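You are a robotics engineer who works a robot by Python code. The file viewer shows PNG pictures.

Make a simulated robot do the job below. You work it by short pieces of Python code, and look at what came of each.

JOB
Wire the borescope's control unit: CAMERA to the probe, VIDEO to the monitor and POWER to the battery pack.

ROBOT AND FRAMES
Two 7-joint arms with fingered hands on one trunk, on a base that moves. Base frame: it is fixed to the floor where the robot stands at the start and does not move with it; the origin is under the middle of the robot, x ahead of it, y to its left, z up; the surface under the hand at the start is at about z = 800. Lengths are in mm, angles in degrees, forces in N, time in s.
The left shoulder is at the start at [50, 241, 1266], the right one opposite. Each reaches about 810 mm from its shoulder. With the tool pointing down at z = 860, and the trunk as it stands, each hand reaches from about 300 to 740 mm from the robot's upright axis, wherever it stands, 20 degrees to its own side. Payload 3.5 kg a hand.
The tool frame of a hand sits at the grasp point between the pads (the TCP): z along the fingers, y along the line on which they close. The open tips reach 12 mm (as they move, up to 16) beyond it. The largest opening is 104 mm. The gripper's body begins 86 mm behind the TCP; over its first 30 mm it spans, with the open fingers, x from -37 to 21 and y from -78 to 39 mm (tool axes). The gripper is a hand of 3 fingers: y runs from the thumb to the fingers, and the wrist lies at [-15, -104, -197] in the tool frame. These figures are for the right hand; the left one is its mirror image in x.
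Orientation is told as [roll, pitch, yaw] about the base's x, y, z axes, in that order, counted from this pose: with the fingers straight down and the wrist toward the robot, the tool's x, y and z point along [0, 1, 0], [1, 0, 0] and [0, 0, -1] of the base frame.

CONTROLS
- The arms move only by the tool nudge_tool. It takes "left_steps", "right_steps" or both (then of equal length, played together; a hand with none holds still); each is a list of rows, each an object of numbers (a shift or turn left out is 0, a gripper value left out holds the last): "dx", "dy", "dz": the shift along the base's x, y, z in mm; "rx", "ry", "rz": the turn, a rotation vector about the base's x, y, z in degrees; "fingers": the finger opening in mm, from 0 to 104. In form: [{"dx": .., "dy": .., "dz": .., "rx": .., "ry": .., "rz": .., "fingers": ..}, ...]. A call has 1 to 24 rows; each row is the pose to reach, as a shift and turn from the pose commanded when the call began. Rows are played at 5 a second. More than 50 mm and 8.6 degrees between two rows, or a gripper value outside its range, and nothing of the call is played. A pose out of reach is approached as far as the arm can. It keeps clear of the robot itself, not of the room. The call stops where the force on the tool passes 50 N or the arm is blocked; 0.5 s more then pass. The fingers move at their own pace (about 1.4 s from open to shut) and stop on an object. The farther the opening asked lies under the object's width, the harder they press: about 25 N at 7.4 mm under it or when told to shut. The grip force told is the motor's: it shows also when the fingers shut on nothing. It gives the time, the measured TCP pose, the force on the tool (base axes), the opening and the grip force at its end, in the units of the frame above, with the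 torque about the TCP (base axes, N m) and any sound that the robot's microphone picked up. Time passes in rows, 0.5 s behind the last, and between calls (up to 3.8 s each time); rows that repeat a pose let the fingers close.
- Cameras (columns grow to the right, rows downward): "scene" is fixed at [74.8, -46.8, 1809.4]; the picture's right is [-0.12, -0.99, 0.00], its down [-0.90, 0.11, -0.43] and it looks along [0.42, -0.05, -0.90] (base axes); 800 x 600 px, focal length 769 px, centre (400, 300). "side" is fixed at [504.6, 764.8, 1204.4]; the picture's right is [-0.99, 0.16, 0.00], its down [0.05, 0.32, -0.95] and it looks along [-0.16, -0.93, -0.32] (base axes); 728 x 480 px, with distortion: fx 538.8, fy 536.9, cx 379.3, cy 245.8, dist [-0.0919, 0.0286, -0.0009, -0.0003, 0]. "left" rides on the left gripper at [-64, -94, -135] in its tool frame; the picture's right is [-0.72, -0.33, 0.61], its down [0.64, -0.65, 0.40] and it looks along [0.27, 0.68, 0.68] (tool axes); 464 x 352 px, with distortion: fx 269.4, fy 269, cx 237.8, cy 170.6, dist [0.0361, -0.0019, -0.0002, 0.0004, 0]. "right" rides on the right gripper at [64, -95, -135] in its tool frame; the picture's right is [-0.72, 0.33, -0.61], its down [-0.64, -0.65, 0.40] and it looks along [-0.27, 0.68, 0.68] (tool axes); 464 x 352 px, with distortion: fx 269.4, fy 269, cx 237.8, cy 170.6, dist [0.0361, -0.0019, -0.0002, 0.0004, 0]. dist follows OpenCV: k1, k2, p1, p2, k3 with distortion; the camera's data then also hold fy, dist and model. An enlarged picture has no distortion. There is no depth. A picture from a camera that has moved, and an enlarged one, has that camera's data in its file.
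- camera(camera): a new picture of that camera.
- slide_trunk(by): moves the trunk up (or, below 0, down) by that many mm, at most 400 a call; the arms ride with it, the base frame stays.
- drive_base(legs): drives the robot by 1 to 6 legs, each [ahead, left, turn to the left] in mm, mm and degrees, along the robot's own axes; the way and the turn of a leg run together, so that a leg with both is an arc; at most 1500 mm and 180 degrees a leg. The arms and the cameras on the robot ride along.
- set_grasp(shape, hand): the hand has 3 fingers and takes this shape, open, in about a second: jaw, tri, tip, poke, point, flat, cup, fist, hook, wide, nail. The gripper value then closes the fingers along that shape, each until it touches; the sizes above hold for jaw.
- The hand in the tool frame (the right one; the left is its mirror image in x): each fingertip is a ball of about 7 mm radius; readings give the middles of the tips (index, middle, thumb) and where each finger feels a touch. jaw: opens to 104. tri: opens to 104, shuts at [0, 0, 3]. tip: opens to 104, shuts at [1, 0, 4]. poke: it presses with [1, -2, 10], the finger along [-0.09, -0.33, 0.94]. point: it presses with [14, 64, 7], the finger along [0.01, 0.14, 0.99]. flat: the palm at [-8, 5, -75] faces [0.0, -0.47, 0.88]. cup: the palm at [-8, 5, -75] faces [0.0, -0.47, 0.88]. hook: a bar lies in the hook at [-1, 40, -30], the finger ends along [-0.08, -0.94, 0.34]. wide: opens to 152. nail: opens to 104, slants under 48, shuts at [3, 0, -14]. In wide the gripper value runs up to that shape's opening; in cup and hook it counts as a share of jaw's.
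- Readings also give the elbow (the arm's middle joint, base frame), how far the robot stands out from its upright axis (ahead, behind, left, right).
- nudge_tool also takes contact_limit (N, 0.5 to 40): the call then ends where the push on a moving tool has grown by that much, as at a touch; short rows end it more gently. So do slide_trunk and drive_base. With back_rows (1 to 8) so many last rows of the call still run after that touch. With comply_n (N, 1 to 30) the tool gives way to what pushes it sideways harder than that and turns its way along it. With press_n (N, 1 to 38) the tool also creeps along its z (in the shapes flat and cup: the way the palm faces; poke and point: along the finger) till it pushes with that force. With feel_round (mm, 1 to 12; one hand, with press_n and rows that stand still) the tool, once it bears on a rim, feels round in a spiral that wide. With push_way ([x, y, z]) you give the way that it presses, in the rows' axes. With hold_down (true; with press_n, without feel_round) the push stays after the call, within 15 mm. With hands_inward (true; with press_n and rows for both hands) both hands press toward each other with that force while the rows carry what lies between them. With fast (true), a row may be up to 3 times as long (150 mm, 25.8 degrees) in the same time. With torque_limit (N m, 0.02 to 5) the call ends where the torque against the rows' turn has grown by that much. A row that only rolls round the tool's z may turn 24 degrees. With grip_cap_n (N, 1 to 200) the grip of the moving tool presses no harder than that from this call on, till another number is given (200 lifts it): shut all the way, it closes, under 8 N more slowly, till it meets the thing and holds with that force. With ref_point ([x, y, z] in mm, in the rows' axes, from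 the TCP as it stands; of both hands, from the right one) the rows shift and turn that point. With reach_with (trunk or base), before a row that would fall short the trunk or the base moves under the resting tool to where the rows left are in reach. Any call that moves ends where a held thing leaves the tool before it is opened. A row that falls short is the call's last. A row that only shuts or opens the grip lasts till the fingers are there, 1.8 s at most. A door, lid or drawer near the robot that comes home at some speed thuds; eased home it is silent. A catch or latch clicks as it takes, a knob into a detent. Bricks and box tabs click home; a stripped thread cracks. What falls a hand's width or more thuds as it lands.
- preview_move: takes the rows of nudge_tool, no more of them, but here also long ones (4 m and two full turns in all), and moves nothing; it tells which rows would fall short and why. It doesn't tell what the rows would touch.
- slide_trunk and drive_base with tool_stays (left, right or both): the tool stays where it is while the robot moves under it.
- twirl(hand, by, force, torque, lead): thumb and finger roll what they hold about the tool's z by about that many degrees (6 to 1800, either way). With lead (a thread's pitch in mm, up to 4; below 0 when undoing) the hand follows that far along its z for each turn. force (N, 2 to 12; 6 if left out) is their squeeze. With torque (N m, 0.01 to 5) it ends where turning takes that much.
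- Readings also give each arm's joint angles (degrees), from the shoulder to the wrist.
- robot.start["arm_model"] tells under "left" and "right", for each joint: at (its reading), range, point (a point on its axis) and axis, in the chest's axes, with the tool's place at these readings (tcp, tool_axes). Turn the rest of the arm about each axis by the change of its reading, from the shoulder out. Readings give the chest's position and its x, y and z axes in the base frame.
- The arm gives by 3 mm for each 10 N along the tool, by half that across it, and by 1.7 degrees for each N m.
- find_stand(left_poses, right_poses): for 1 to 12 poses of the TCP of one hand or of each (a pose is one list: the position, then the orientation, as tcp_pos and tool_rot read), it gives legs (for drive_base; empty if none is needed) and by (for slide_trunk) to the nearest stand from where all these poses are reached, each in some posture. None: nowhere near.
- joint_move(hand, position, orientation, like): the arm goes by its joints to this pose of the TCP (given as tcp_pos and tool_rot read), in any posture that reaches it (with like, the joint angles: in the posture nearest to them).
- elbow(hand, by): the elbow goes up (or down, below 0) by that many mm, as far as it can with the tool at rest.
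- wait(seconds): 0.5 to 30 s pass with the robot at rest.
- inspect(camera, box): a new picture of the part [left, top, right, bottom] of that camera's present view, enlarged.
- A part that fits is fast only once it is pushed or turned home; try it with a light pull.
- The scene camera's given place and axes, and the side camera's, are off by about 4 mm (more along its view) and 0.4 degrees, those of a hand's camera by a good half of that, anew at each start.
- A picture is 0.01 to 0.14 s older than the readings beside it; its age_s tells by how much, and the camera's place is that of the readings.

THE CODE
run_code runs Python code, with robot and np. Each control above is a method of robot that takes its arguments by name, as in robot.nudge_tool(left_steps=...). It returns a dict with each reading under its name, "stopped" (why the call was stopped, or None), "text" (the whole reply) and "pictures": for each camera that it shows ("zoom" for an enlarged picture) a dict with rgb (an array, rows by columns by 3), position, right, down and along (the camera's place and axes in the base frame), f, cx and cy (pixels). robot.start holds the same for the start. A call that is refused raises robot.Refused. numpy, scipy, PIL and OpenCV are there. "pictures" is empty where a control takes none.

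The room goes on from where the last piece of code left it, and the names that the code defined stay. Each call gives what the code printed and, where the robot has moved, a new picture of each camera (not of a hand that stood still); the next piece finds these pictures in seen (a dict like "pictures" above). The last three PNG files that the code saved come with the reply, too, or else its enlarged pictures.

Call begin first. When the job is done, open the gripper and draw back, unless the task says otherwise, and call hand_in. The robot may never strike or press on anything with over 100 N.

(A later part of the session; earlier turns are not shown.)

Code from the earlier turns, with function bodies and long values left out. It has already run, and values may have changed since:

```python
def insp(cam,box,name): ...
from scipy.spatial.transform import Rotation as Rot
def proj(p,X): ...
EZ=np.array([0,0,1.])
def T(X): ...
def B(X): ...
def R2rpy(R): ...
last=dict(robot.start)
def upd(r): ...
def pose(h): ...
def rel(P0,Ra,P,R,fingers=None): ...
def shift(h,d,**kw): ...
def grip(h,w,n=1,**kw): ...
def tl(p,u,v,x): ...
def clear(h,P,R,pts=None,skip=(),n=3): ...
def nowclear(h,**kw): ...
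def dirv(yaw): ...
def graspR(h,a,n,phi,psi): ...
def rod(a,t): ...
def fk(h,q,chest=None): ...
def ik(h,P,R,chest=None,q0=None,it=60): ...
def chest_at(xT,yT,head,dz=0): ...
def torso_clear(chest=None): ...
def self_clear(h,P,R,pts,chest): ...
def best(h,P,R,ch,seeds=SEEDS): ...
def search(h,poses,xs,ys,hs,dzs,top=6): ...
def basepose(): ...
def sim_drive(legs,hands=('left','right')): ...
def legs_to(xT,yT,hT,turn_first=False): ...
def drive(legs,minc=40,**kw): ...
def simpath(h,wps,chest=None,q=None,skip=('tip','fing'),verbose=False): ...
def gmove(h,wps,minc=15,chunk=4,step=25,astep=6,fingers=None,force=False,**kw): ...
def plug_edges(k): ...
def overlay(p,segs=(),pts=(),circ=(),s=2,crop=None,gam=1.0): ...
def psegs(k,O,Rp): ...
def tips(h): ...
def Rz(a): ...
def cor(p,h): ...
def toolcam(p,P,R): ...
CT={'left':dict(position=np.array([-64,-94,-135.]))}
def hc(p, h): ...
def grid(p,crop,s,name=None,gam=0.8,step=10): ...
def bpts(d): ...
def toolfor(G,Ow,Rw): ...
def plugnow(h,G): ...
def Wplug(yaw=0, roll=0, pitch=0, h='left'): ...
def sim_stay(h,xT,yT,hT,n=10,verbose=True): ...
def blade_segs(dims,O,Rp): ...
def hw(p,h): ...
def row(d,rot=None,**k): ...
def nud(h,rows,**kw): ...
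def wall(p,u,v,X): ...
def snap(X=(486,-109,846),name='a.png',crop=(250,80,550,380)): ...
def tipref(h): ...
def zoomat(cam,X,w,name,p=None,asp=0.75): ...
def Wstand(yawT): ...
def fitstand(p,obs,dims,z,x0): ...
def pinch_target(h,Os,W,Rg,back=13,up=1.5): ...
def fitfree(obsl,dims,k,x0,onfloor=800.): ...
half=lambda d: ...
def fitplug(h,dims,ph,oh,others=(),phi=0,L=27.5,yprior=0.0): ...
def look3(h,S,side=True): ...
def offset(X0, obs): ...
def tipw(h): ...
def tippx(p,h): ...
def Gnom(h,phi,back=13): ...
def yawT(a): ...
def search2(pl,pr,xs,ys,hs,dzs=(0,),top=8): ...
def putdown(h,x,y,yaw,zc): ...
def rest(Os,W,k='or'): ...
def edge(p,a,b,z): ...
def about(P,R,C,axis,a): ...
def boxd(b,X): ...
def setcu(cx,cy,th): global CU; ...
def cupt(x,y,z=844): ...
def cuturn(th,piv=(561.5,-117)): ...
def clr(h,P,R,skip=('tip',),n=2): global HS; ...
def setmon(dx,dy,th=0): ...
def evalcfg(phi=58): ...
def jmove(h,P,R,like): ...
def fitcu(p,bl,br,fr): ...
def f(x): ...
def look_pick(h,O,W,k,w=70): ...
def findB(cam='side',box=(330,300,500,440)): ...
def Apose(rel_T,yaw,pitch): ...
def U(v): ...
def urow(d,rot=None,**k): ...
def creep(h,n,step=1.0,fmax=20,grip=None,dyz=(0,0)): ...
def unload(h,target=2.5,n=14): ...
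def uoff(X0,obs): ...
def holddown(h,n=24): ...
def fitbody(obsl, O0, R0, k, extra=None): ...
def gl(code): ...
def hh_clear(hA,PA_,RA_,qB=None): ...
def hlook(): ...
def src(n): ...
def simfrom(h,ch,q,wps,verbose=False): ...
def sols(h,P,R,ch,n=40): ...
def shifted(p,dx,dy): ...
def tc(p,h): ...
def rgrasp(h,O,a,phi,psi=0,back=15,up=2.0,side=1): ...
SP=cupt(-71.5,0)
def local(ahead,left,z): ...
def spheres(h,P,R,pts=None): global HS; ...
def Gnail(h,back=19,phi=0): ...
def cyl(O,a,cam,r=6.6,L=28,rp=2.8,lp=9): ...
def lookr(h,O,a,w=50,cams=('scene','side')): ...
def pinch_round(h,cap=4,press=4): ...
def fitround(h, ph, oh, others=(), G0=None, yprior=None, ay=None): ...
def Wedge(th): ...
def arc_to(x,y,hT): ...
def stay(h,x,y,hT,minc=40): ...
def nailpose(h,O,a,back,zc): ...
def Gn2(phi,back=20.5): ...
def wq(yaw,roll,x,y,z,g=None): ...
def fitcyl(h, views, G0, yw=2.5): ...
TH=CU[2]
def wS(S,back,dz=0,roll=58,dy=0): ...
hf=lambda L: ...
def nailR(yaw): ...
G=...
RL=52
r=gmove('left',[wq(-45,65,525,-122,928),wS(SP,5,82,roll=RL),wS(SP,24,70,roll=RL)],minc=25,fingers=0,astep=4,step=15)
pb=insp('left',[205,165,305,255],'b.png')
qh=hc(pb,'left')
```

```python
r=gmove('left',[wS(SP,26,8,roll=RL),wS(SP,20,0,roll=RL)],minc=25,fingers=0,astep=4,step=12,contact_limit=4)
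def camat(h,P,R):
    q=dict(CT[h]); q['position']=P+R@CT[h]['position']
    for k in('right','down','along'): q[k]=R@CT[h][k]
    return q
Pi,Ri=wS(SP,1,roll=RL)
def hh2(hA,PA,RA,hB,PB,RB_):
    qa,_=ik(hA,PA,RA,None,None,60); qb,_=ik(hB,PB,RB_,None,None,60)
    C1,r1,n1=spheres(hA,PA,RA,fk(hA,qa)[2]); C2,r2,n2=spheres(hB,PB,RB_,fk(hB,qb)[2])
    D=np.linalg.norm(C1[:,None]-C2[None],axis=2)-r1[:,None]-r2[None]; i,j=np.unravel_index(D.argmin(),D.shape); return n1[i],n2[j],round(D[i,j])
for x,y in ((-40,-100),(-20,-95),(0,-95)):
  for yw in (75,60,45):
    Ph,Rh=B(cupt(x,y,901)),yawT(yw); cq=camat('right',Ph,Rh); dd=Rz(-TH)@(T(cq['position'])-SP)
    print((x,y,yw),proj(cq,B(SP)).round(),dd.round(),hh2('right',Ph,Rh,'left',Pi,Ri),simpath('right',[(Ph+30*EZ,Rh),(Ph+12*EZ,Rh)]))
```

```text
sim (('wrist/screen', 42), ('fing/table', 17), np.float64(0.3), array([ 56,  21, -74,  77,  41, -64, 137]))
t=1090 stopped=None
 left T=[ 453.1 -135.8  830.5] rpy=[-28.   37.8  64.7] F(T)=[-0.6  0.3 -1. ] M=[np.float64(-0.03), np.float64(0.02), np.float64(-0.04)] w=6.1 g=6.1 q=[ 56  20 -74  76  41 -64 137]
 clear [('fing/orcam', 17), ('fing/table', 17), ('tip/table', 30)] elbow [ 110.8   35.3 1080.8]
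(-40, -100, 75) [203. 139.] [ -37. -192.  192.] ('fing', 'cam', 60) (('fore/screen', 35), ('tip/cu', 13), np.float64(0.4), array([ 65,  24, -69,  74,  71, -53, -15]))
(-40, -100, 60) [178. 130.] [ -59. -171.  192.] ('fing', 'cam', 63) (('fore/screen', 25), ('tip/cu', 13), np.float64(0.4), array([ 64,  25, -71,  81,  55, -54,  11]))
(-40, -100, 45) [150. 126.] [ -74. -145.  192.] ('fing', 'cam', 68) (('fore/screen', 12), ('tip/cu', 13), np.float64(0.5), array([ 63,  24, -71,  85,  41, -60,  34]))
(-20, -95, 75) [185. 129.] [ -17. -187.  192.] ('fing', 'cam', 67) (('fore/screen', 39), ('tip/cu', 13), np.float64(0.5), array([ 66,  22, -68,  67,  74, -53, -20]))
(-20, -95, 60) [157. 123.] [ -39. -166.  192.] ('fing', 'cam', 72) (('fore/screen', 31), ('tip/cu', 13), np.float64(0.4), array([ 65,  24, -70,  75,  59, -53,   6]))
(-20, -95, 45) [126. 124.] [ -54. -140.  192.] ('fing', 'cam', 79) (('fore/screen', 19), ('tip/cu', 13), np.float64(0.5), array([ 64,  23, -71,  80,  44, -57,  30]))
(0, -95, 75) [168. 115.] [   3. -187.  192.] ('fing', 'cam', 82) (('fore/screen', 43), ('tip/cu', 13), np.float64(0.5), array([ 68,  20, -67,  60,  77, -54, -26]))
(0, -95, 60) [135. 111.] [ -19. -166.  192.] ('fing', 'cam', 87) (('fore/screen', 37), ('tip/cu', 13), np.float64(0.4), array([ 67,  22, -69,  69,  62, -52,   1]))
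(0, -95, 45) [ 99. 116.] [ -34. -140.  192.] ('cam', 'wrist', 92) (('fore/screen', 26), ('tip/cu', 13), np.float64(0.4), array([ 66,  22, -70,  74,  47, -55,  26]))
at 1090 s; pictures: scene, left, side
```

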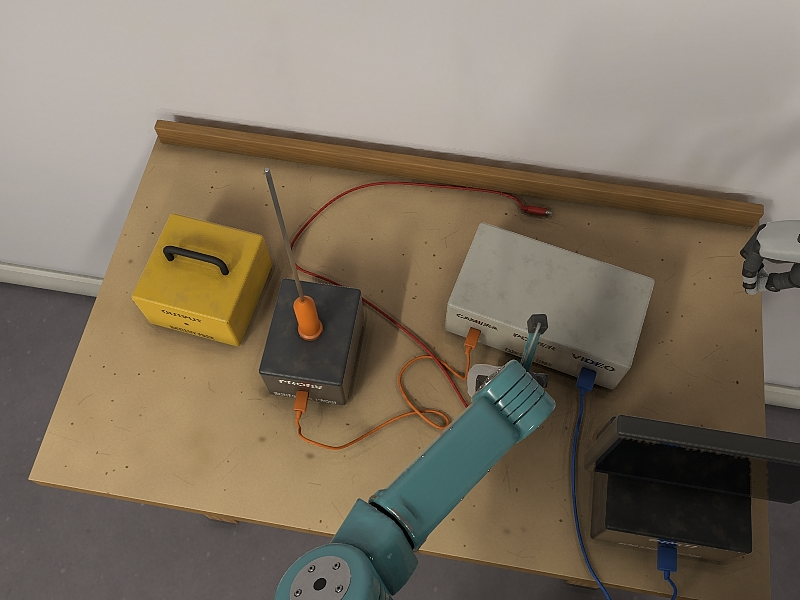

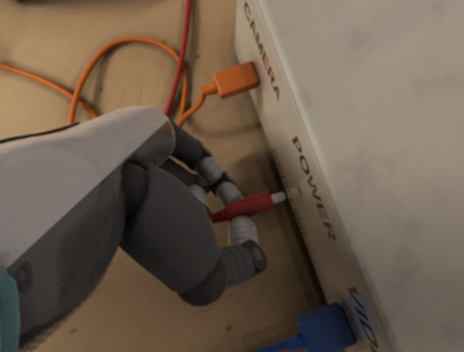

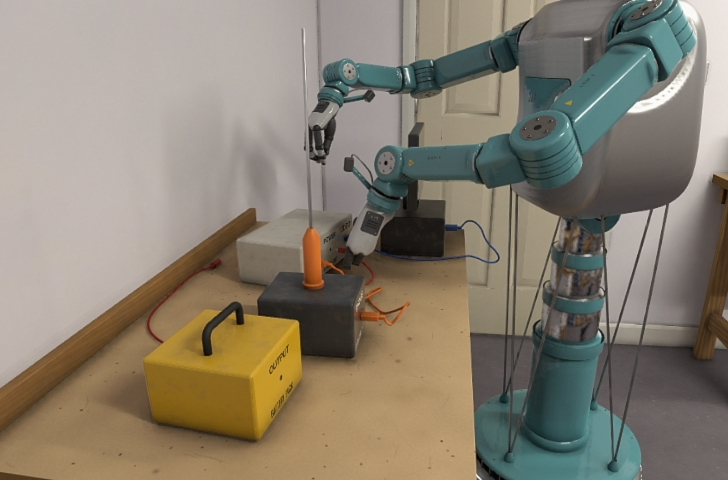

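```python
HP=(B(cupt(-25,-82,914)),yawT(66))
print(hh2('right',HP[0]-13*EZ,HP[1],'left',Pi,Ri))
r=upd(robot.elbow(hand='right',by=25)); print(T(r['right_elbow']),nowclear('right'))
r=gmove('right',[(HP[0]+B([10,-30,35]),HP[1]),HP],minc=25)
if r: r=holddown('right')
print(nowclear('right'),last['left_fingertips'],last.get('left_touch'))
```

```text
('fing', 'cam', 58)
[ 337.  -682.6 1186.3] [('cam/screen', 108), ('fing/cu', 119), ('tip/cu', 122)]
sim (('fore/screen', 42), ('tip/cu', 15), np.float64(0.0), array([ 71,  22, -79,  70,  70, -47,  -1]))
t=1094 stopped=None
 right T=[ 516.7 -226.5  913.8] rpy=[ 0.  -0.1 49.4] F(T)=[-0.1  0.5 -0.1] M=[np.float64(0.01), np.float64(0.01), np.float64(-0.02)] w=0.2 g=19.7 q=[ 71  23 -79  72  69 -48   0]
 clear [('tip/cu', 14), ('fing/cu', 22), ('fore/screen', 42)] elbow [ 349.7 -570.3 1145.2]
t=1096 stopped=stopped in row 12 (right hand): the force on the tool changed by as much as was asked; the commanded pose now lies on the row's line, as far along as the tool got
 right T=[ 516.6 -226.   900. ] rpy=[ 0.  -0.1 49.4] F(T)=[ 0.4 -0.6  0.2] M=[np.float64(0.01), np.float64(0.01), np.float64(-0.03)] w=0.2 g=19.7 q=[ 70  22 -79  70  69 -46  -2]
t=1099 stopped=None
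 right T=[ 515.5 -223.   900.1] rpy=[ 0.1 -1.1 49.6] F(T)=[-4.6 -0.  24.1] M=[np.float64(0.09), np.float64(0.1), np.float64(0.01)] w=0.2 g=20.5 q=[ 69  22 -78  69  69 -45  -2]
   right_mean force [-3.2  0.1 22.4]
   right_touch [[4.6, 2.0, 6.9], None, None]
[('tip/cu', 2), ('fing/cu', 10), ('fore/screen', 32)] [[-3.3, 9.2, -14.5], [8.2, -2.1, -58.5], [-2.7, -11.2, -14.9]] [[-4.1, 5.2, -15.0], None, [-3.1, -7.2, -17.0]]
at 1099 s; pictures: scene, right, side
```

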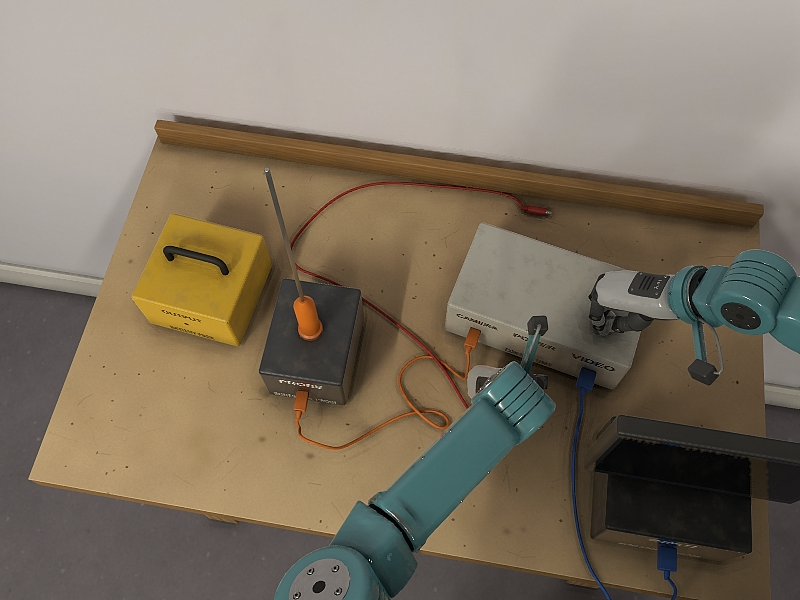

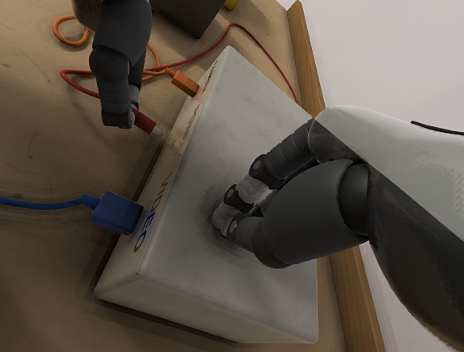

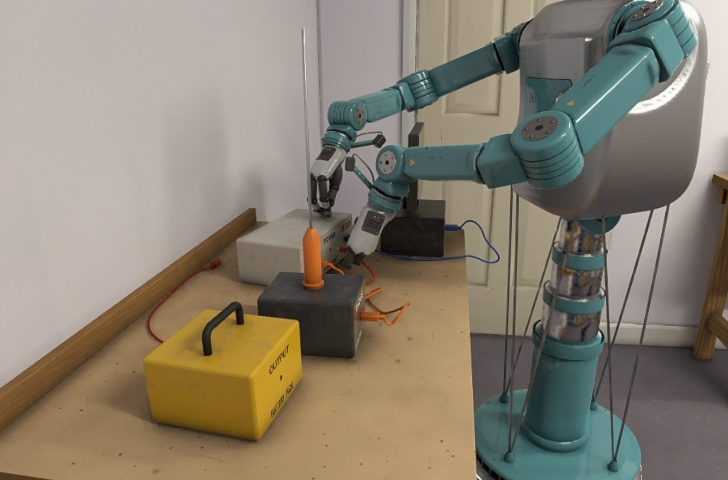

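```python
def tipr(): 
    O,Rp=plugnow('left',G); return O+Rp[:,0]*9
def lookP(S,other=True,side=True,w=30):
    O,Rp=plugnow('left',G); a=Rp[:,0]; print('O',U(O),'a',U(a)*100)
    p1=insp('left',[245,172,315,225],'a.png'); q1=hw(p1,'left'); grid(p1,(0,0,464,354),2,'a.png',gam=0.65)
    q2=p3=None
    if other: p2=zoomat('right',O+2*a,56,'b.png'); q2=hw(p2,'right'); grid(p2,(0,0,464,354),2,'b.png',gam=0.65)
    if side: p3=zoomat('side',O+4*a,w,'c.png'); grid(p3,(0,0,728,480),1,'c.png',gam=0.65,step=25)
    return q1,q2,p3
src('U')
q1,q2,p3=lookP(SP)
for q in (q1,q2,p3): print(proj(q,tipr()),proj(q,plugnow('left',G)[0]),proj(q,B(SP)))
```

```text
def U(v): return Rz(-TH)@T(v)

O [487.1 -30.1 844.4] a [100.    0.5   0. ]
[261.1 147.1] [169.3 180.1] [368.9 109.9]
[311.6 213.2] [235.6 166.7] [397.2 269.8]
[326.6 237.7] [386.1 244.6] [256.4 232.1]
at 1099 s; pictures: a.png, b.png, c.png
```

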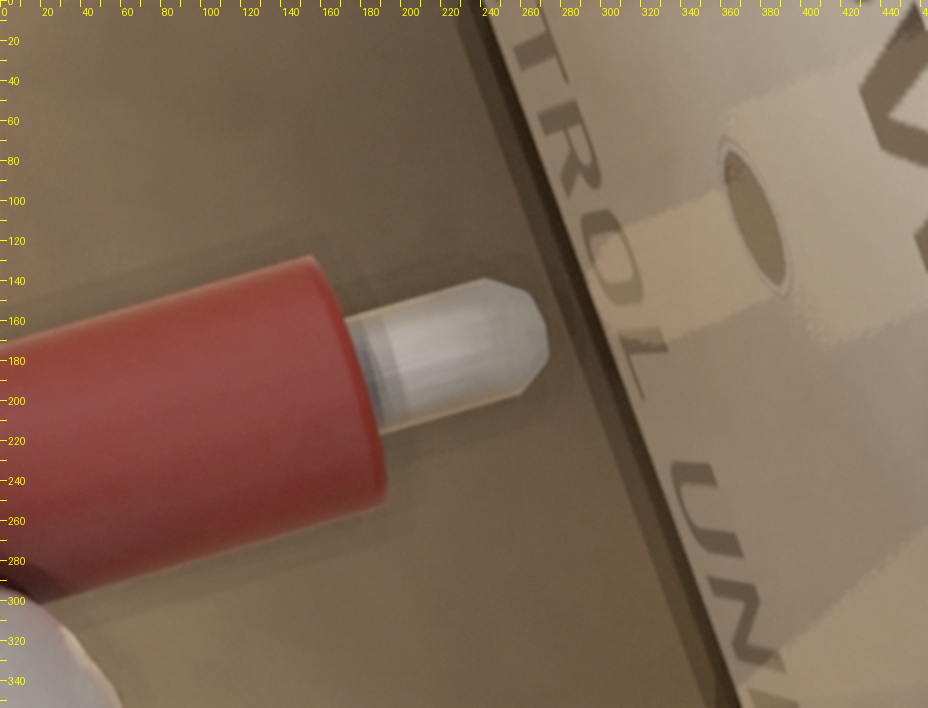

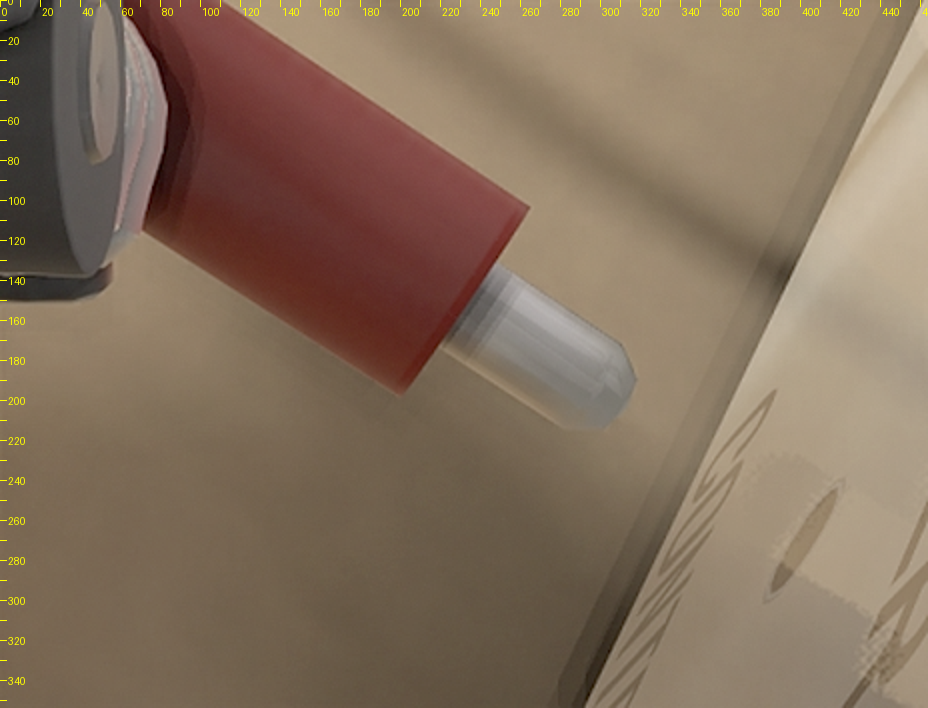

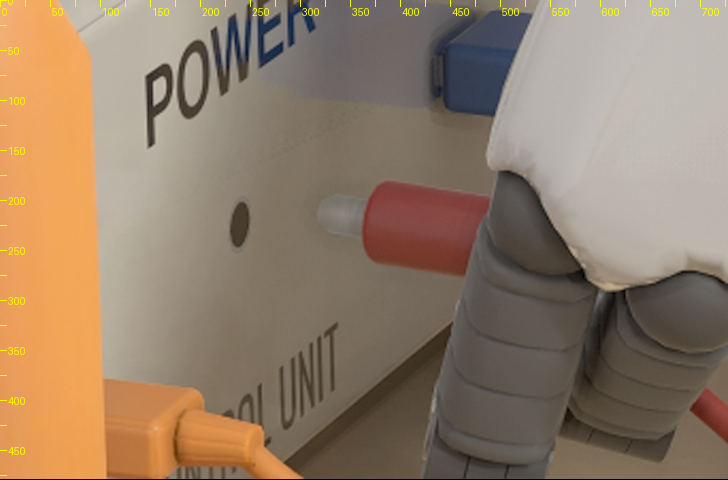

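```python
Pn,Rn=pose('left')
tq=lambda q: toolcam(q,Pn,Rn)
G=fitcyl('left',[(tq(q1),dict(sil=hf([(310,257),(5,342),(386,502),(45,603)]),rim=hf([(345,320),(378,420)]),pts={9:(535/2,323/2)})),
  (tq(q2),dict(sil=hf([(529,207),(225,2),(402,393),(145,230)]),rim=hf([(467,302)]),pts={9:(622/2,402/2)})),
  (tq(p3),dict(sil=[(388,181),(490,197),(380,261),(462,275)],rim=[(362,220)],pts={9:(324,213)}))],G,yw=1.5)
O,Rp=plugnow('left',G); print('O',U(O),'a',U(Rp[:,0])*100)
d=uoff(tipr(),[(q1,(535/2,323/2),(378,109)),(q2,(622/2,402/2),(402.5,270)),(p3,(324,213),(240,224))])
print(U(tipr())+d)
```

```text
O [-22.8  -2.5  -4.6] a [-85.  -10.   51.6] phi 31.3 back 22.2 outward -1.6 shifts [ 0.  -1.6 -1.2 -2.2] res mm 0.35
O [487.  -31.  845.3] a [99.8 -5.6  1.8]
offset [12.2 -1.6 -2.8] res 0.21
in socket axes [12.3  1.  -2.8]
[508.3 -30.5 842.7]
at 1099 s; pictures: none, as the robot has not moved
```

```python
def align(tipU,h='left'):
    # turn the plug onto the socket axis by the least rotation and put its tip at tipU (socket axes)
    P,R=pose(h); O,Rp=plugnow(h,G); a=Rp[:,0]; b=B(Rz(TH)@np.array([1.,0,0])); v=np.cross(a,b); ang=np.degrees(np.arcsin(np.linalg.norm(v)))
    tw=O+9*a; P2,R2=about(P,R,tw,v/np.linalg.norm(v),ang); P2=P2+B(Rz(TH)@np.array(tipU))-tw
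    Pm,Rm=(P+P2)/2,Rot.from_rotvec(v/np.linalg.norm(v)*ang/2,degrees=True).as_matrix()@R
    r=upd(robot.nudge_tool(**{h+'_steps':[rel(P,R,Pm,Rm,0)]+[rel(P,R,P2,R2,0)]*4},contact_limit=4)); print('turned %.1f'%ang,r['stopped'],U(tipr()))
    return r
r=align([504.3,-30.5,842.7])
print(last['left_fingertips'],last.get('left_touch'),last['right_wrist_force'])
q1,q2,p3=lookP(SP)
```

```text
turned 3.4 None [505.  -30.3 841.8]
[[-3.3, 9.2, -14.5], [8.2, -2.1, -58.5], [-2.7, -11.2, -14.9]] [[-4.4, 4.8, -15.0], None, [-3.3, -7.1, -17.0]] [-4.0, 0.7, 23.8]
O [496.  -30.2 841.8] a [100.   -0.5   0.3]
at 1101 s; pictures: scene, left, side, a.png, b.png, c.png
```

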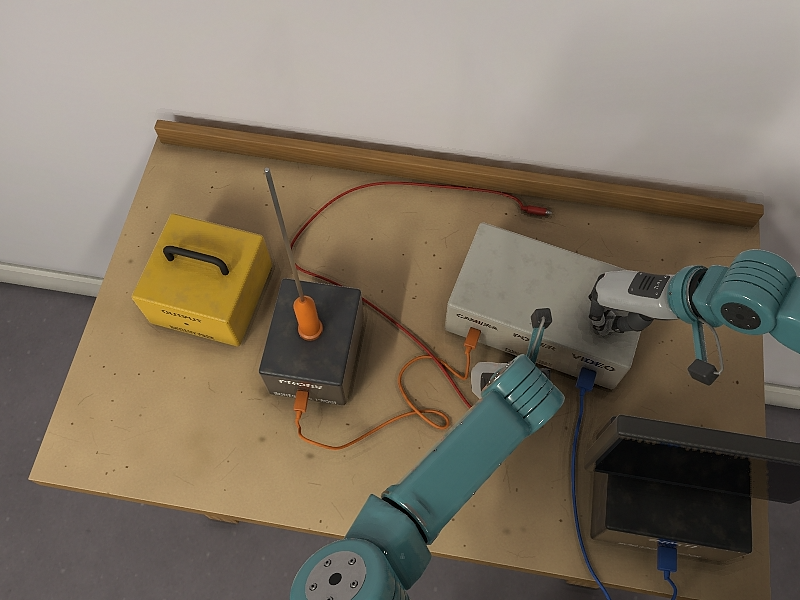

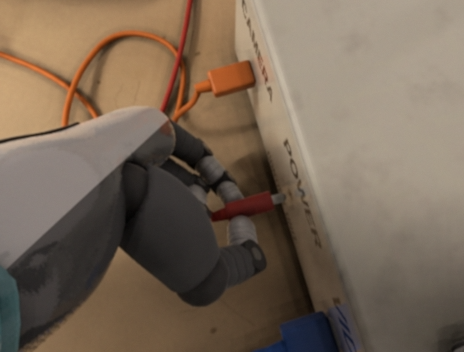

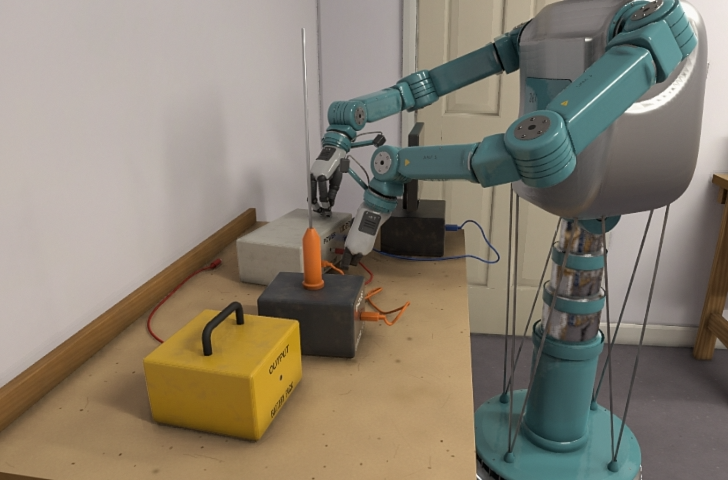

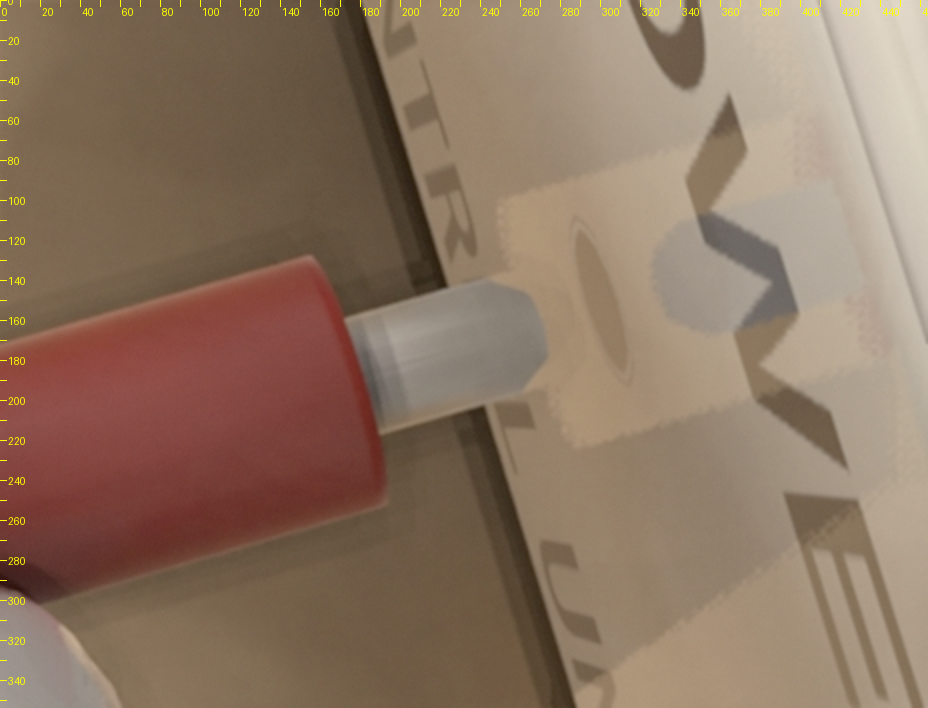

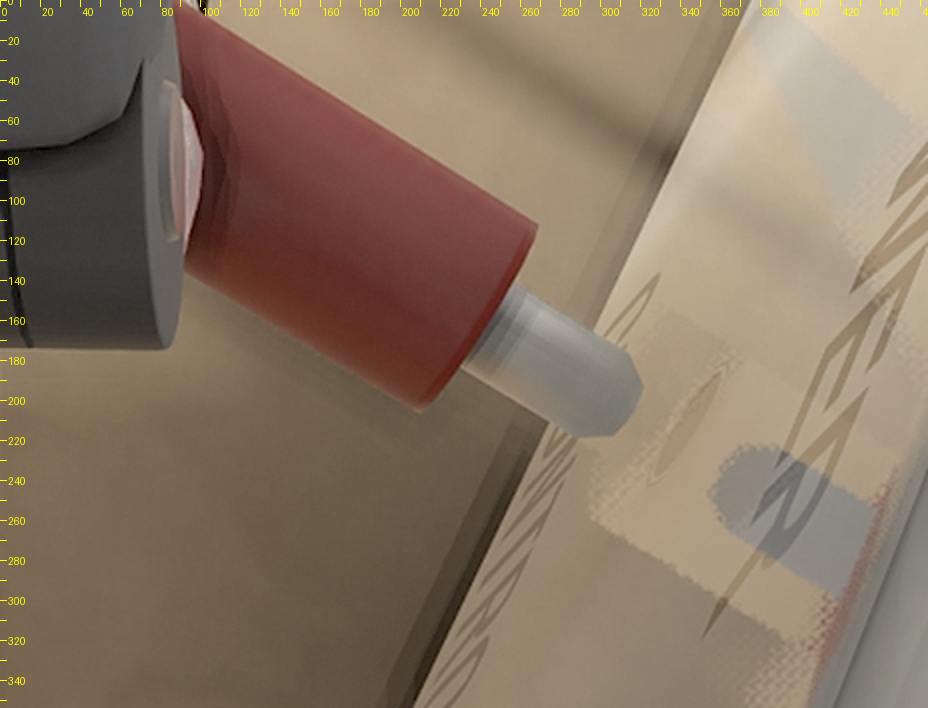

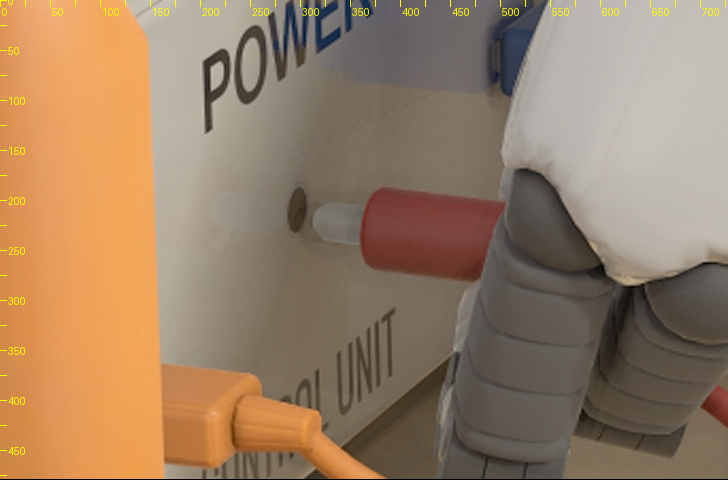

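```python
d=uoff(tipr(),[(q1,(535/2,323/2),(602/2,301/2)),(q2,(628/2,411/2),(690/2,425/2)),(p3,(318,221),(297,210))])
r=nud('left',[urow([0.5,d[1],d[2]],fingers=0)]*4,contact_limit=3)
q1,q2,p3=lookP(SP)
```

```text
offset [ 3.  -0.4  1.4] res 0.09
in socket axes [3.  0.2 1.4]
t=1102 stopped=None
 left T=[ 461.5 -137.9  831.6] rpy=[-27.   37.6  68.3] F(T)=[ 0.9 -0.7 -0.3] M=[np.float64(0.0), np.float64(-0.01), np.float64(0.02)] w=6.5 g=6.3 q=[ 57  18 -73  73  41 -66 140]
   left_mean force [ 0.  -0.1 -0.1]
   left_touch [[-4.2, 4.5, -14.6], None, [-4.0, -7.3, -17.0]]
O [497.4 -30.  844.6] a [100.   -0.5   0.3]
at 1102 s; pictures: scene, side, a.png, b.png, c.png
```

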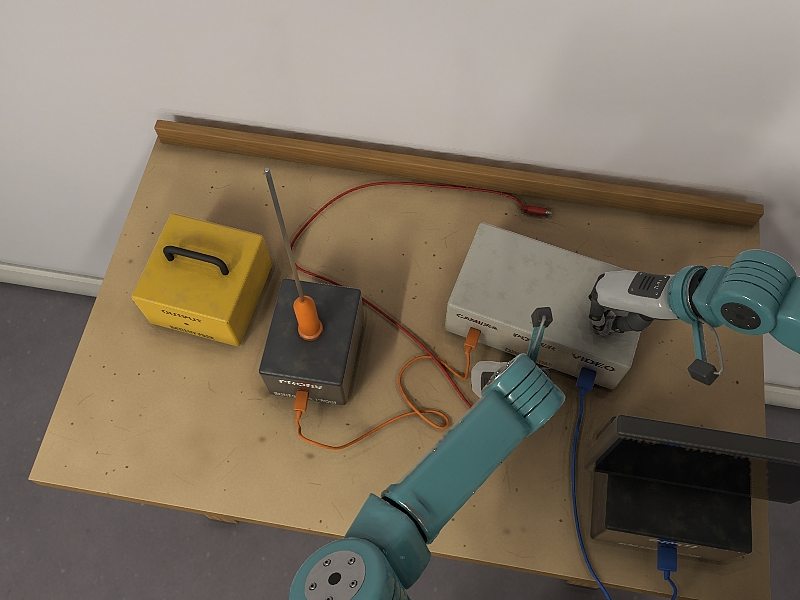

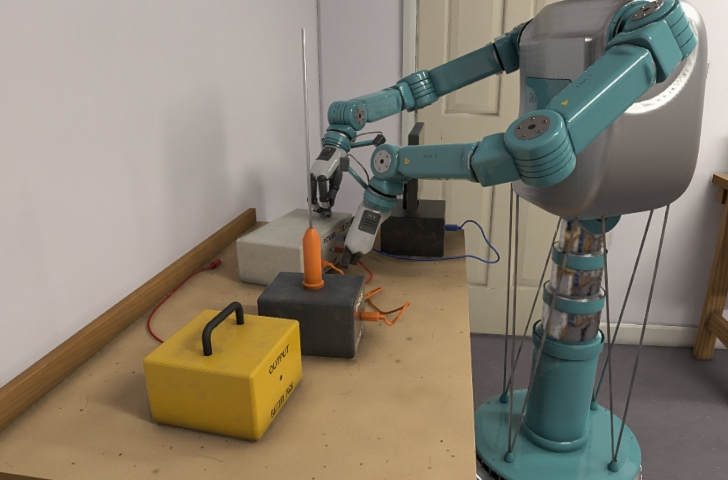

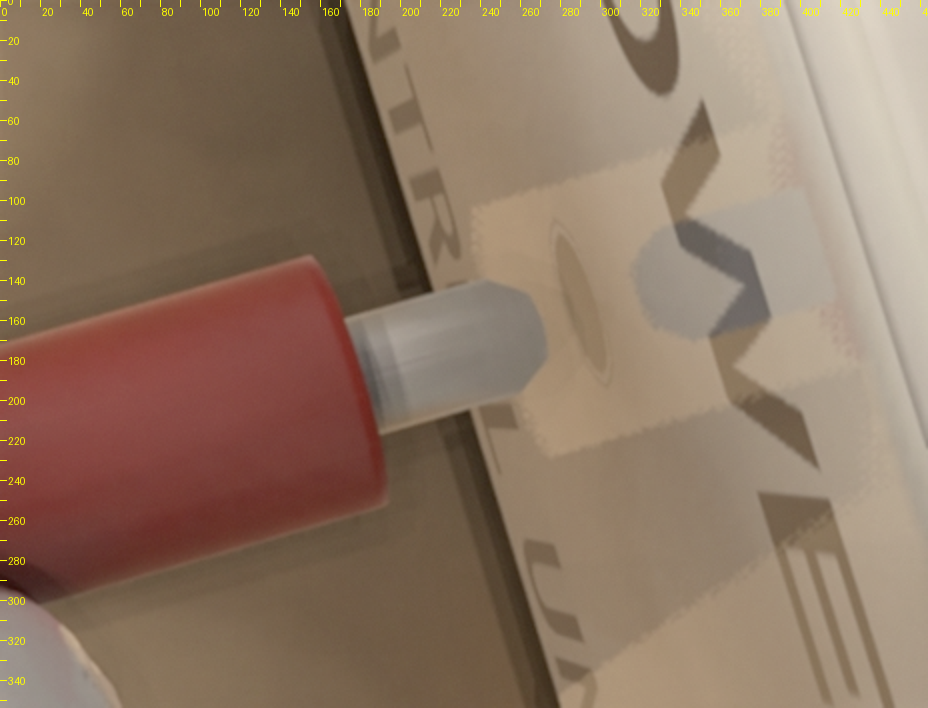

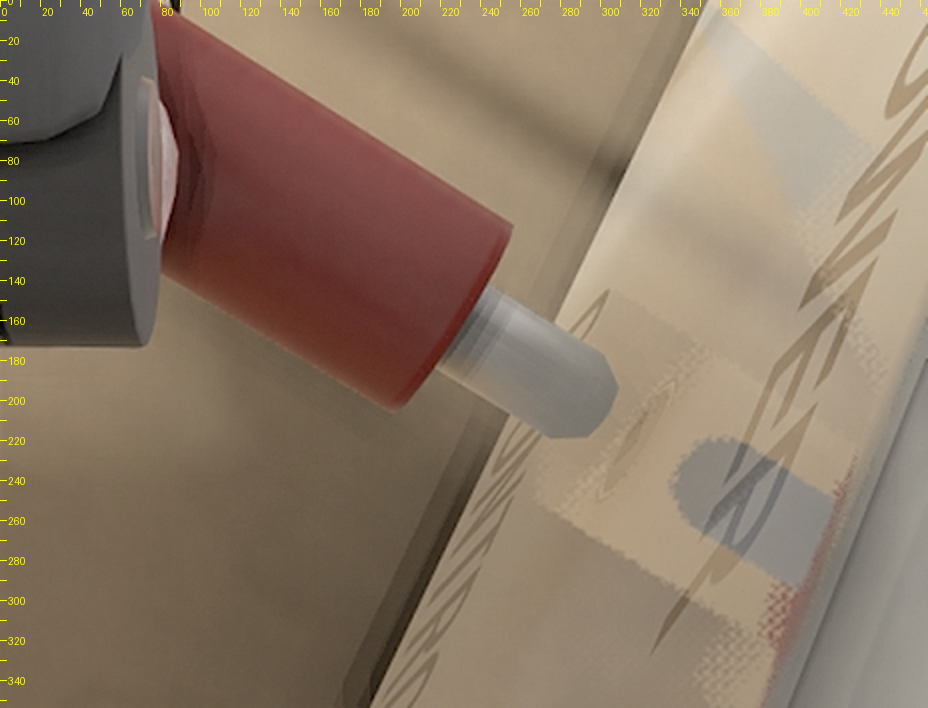

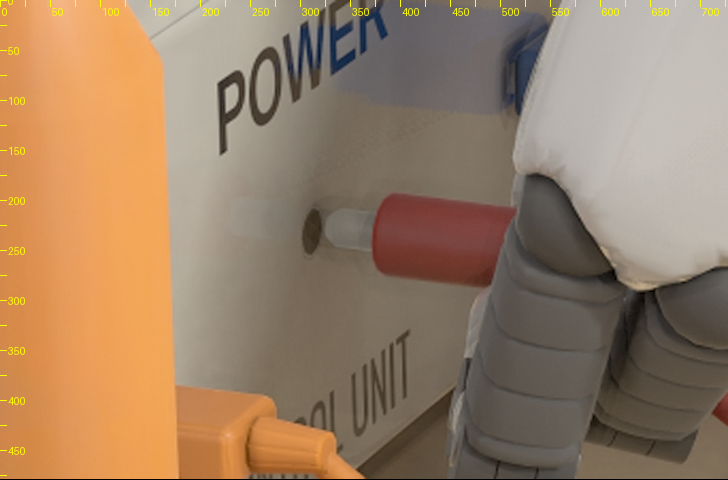

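```python
d=uoff(tipr(),[(q1,(535/2,323/2),(583/2,304/2)),(q2,(603/2,412/2),(640/2,440/2)),(p3,(330,228),(312,232))])
r=nud('left',[urow([0.7*i,d[1],d[2]],fingers=0) for i in range(1,15)],contact_limit=3)
upd(robot.wait(seconds=0.5)); print(U(last['left_mean force']),last['left_fingertips'],last['left_gripper_force'])
q1,q2,p3=lookP(SP)
```

```text
offset [ 2.6 -0.3 -0.8] res 0.1
in socket axes [ 2.6  0.3 -0.8]
t=1105 stopped=stopped in row 11 (left hand): the force on the tool changed by as much as was asked; the commanded pose now lies on the row's line, as far along as the tool got
 left T=[ 466.  -138.3  831.1] rpy=[-27.   37.6  68.4] F(T)=[-1.2 -0.5 -0.6] M=[np.float64(-0.03), np.float64(-0.02), np.float64(0.01)] w=5.6 g=11.0 q=[ 57  16 -73  71  41 -65 138]
   left_touch [[-4.0, 5.7, -14.9], None, [-3.2, -5.6, -16.8]]
[-1.1 -0.3 -0.1] [[-3.6, 8.2, -13.8], [7.8, -1.9, -58.8], [-1.6, -12.4, -15.7]] 6.2
O [501.7 -29.5 844.1] a [100.   -0.3   0.3]
at 1105 s; pictures: scene, left, side, a.png, b.png, c.png
```

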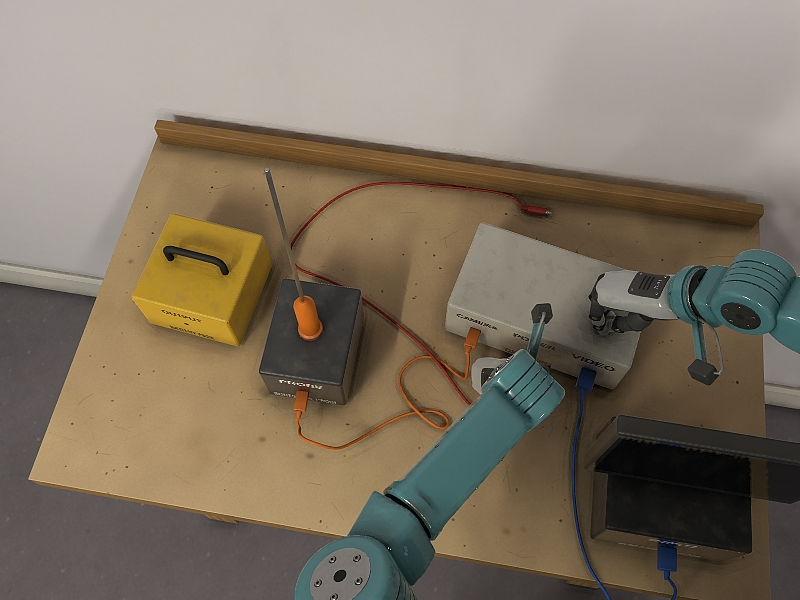

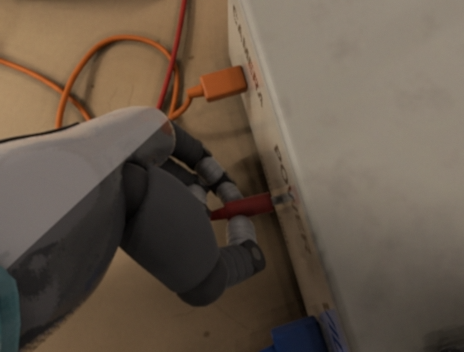

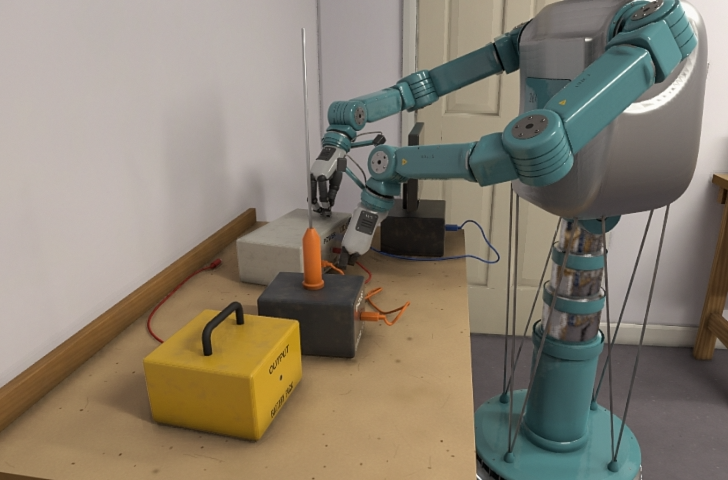

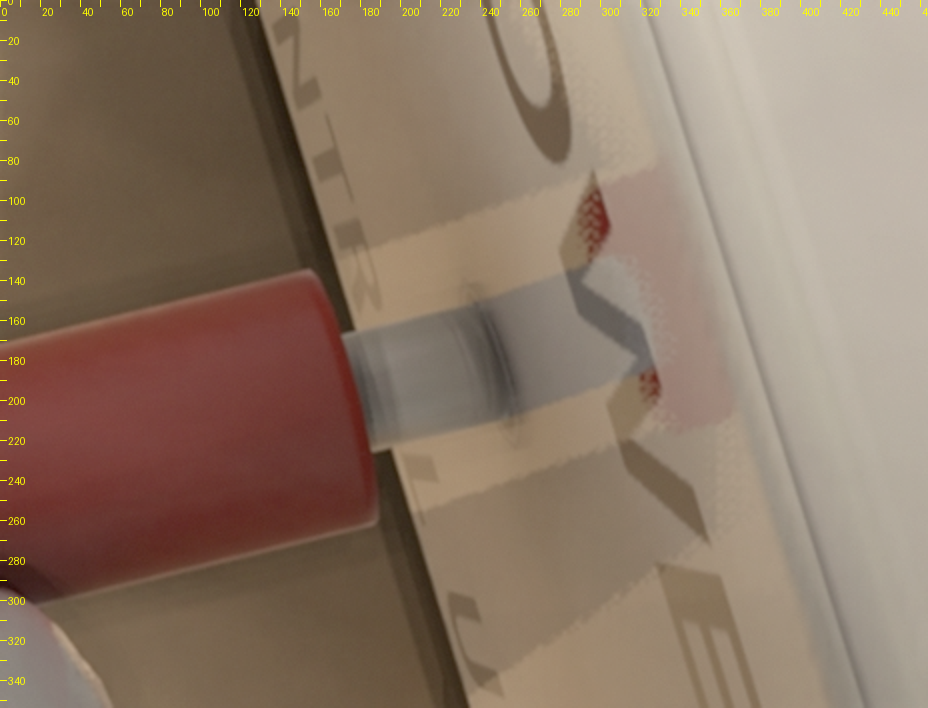

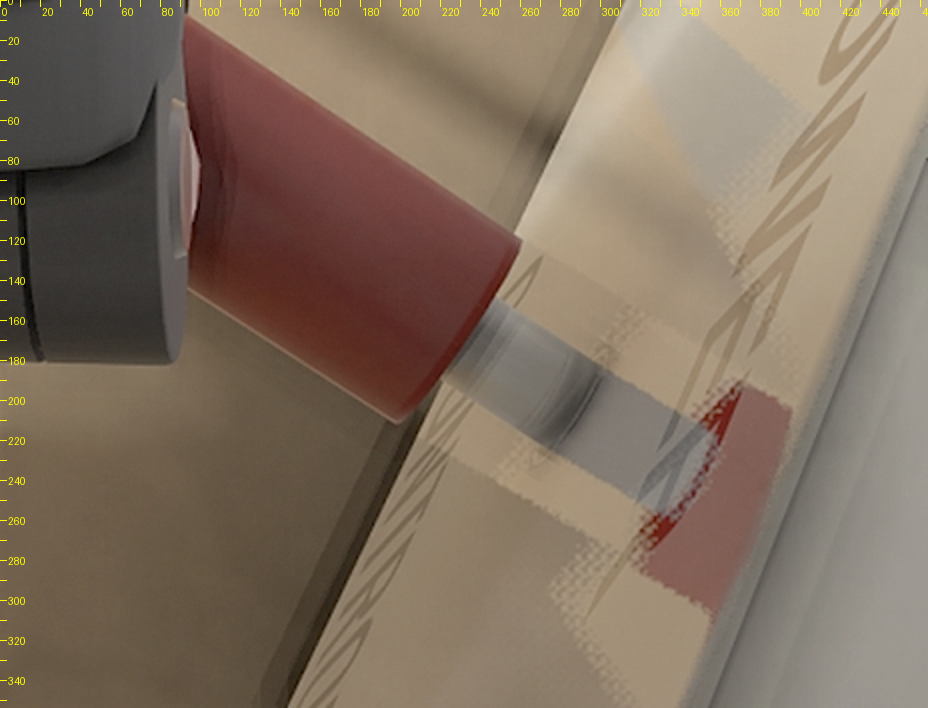

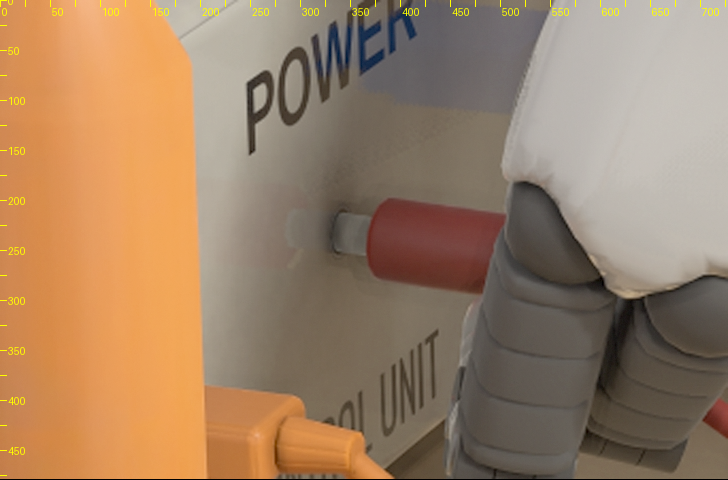

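```python
r=nud('left',[urow([0.3,-1.0,0],fingers=0)]*3,grip_cap_n=22)
def creep2(h,n,step=1.0,fmax=14,dyz=(0,0),**kw):
    for i in range(n):
        r=upd(robot.nudge_tool(**{h+'_steps':[urow([step,dyz[0],dyz[1]],fingers=0)]*3},**kw)); F=U(r[h+'_mean force'])
        print(i,U(r[h+'_tcp_pos']),'F',F,'g',r[h+'_gripper_force'],r[h+'_fingertips'][0],r[h+'_fingertips'][2],r.get(h+'_touch'),r.get('heard'))
        if r.get('heard') or -F[0]>fmax or np.abs(F[1:]).max()>5 or r['stopped']: break
    return r
r=creep2('left',4,fmax=7)
q1,q2,p3=lookP(SP)
```

```text
t=1106 stopped=None
 left T=[ 465.5 -138.3  828.6] rpy=[-26.8  37.7  68.4] F(T)=[-3.4 -0.8 -2.3] M=[np.float64(-0.03), np.float64(-0.03), np.float64(-0.02)] w=2.3 g=20.2 q=[ 57  16 -73  71  41 -65 138]
   left_mean force [-2.1  0.3 -0.2]
   left_touch [None, [3.0, 3.5, -34.7], None]
0 [484.1 -38.3 829.1] F [-3.7 -0.4 -1.5] g 22.3 [-4.3, 4.2, -13.5] [-1.7, -6.0, -16.6] None None
1 [484.2 -38.  830. ] F [-5.7 -0.  -0.8] g 22.3 [-4.3, 4.2, -13.5] [-1.7, -4.8, -15.2] [None, [3.5, 3.7, -34.2], None] None
2 [484.5 -38.2 829.9] F [-8.2  0.4 -0.3] g 21.6 [-4.3, 4.2, -13.5] [-1.7, -4.8, -15.2] [None, [4.6, 4.7, -33.5], None] None
O [501.7 -29.2 842.9] a [100.   -0.1   0.1]
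at 1109 s; pictures: scene, left, side, a.png, b.png, c.png
```

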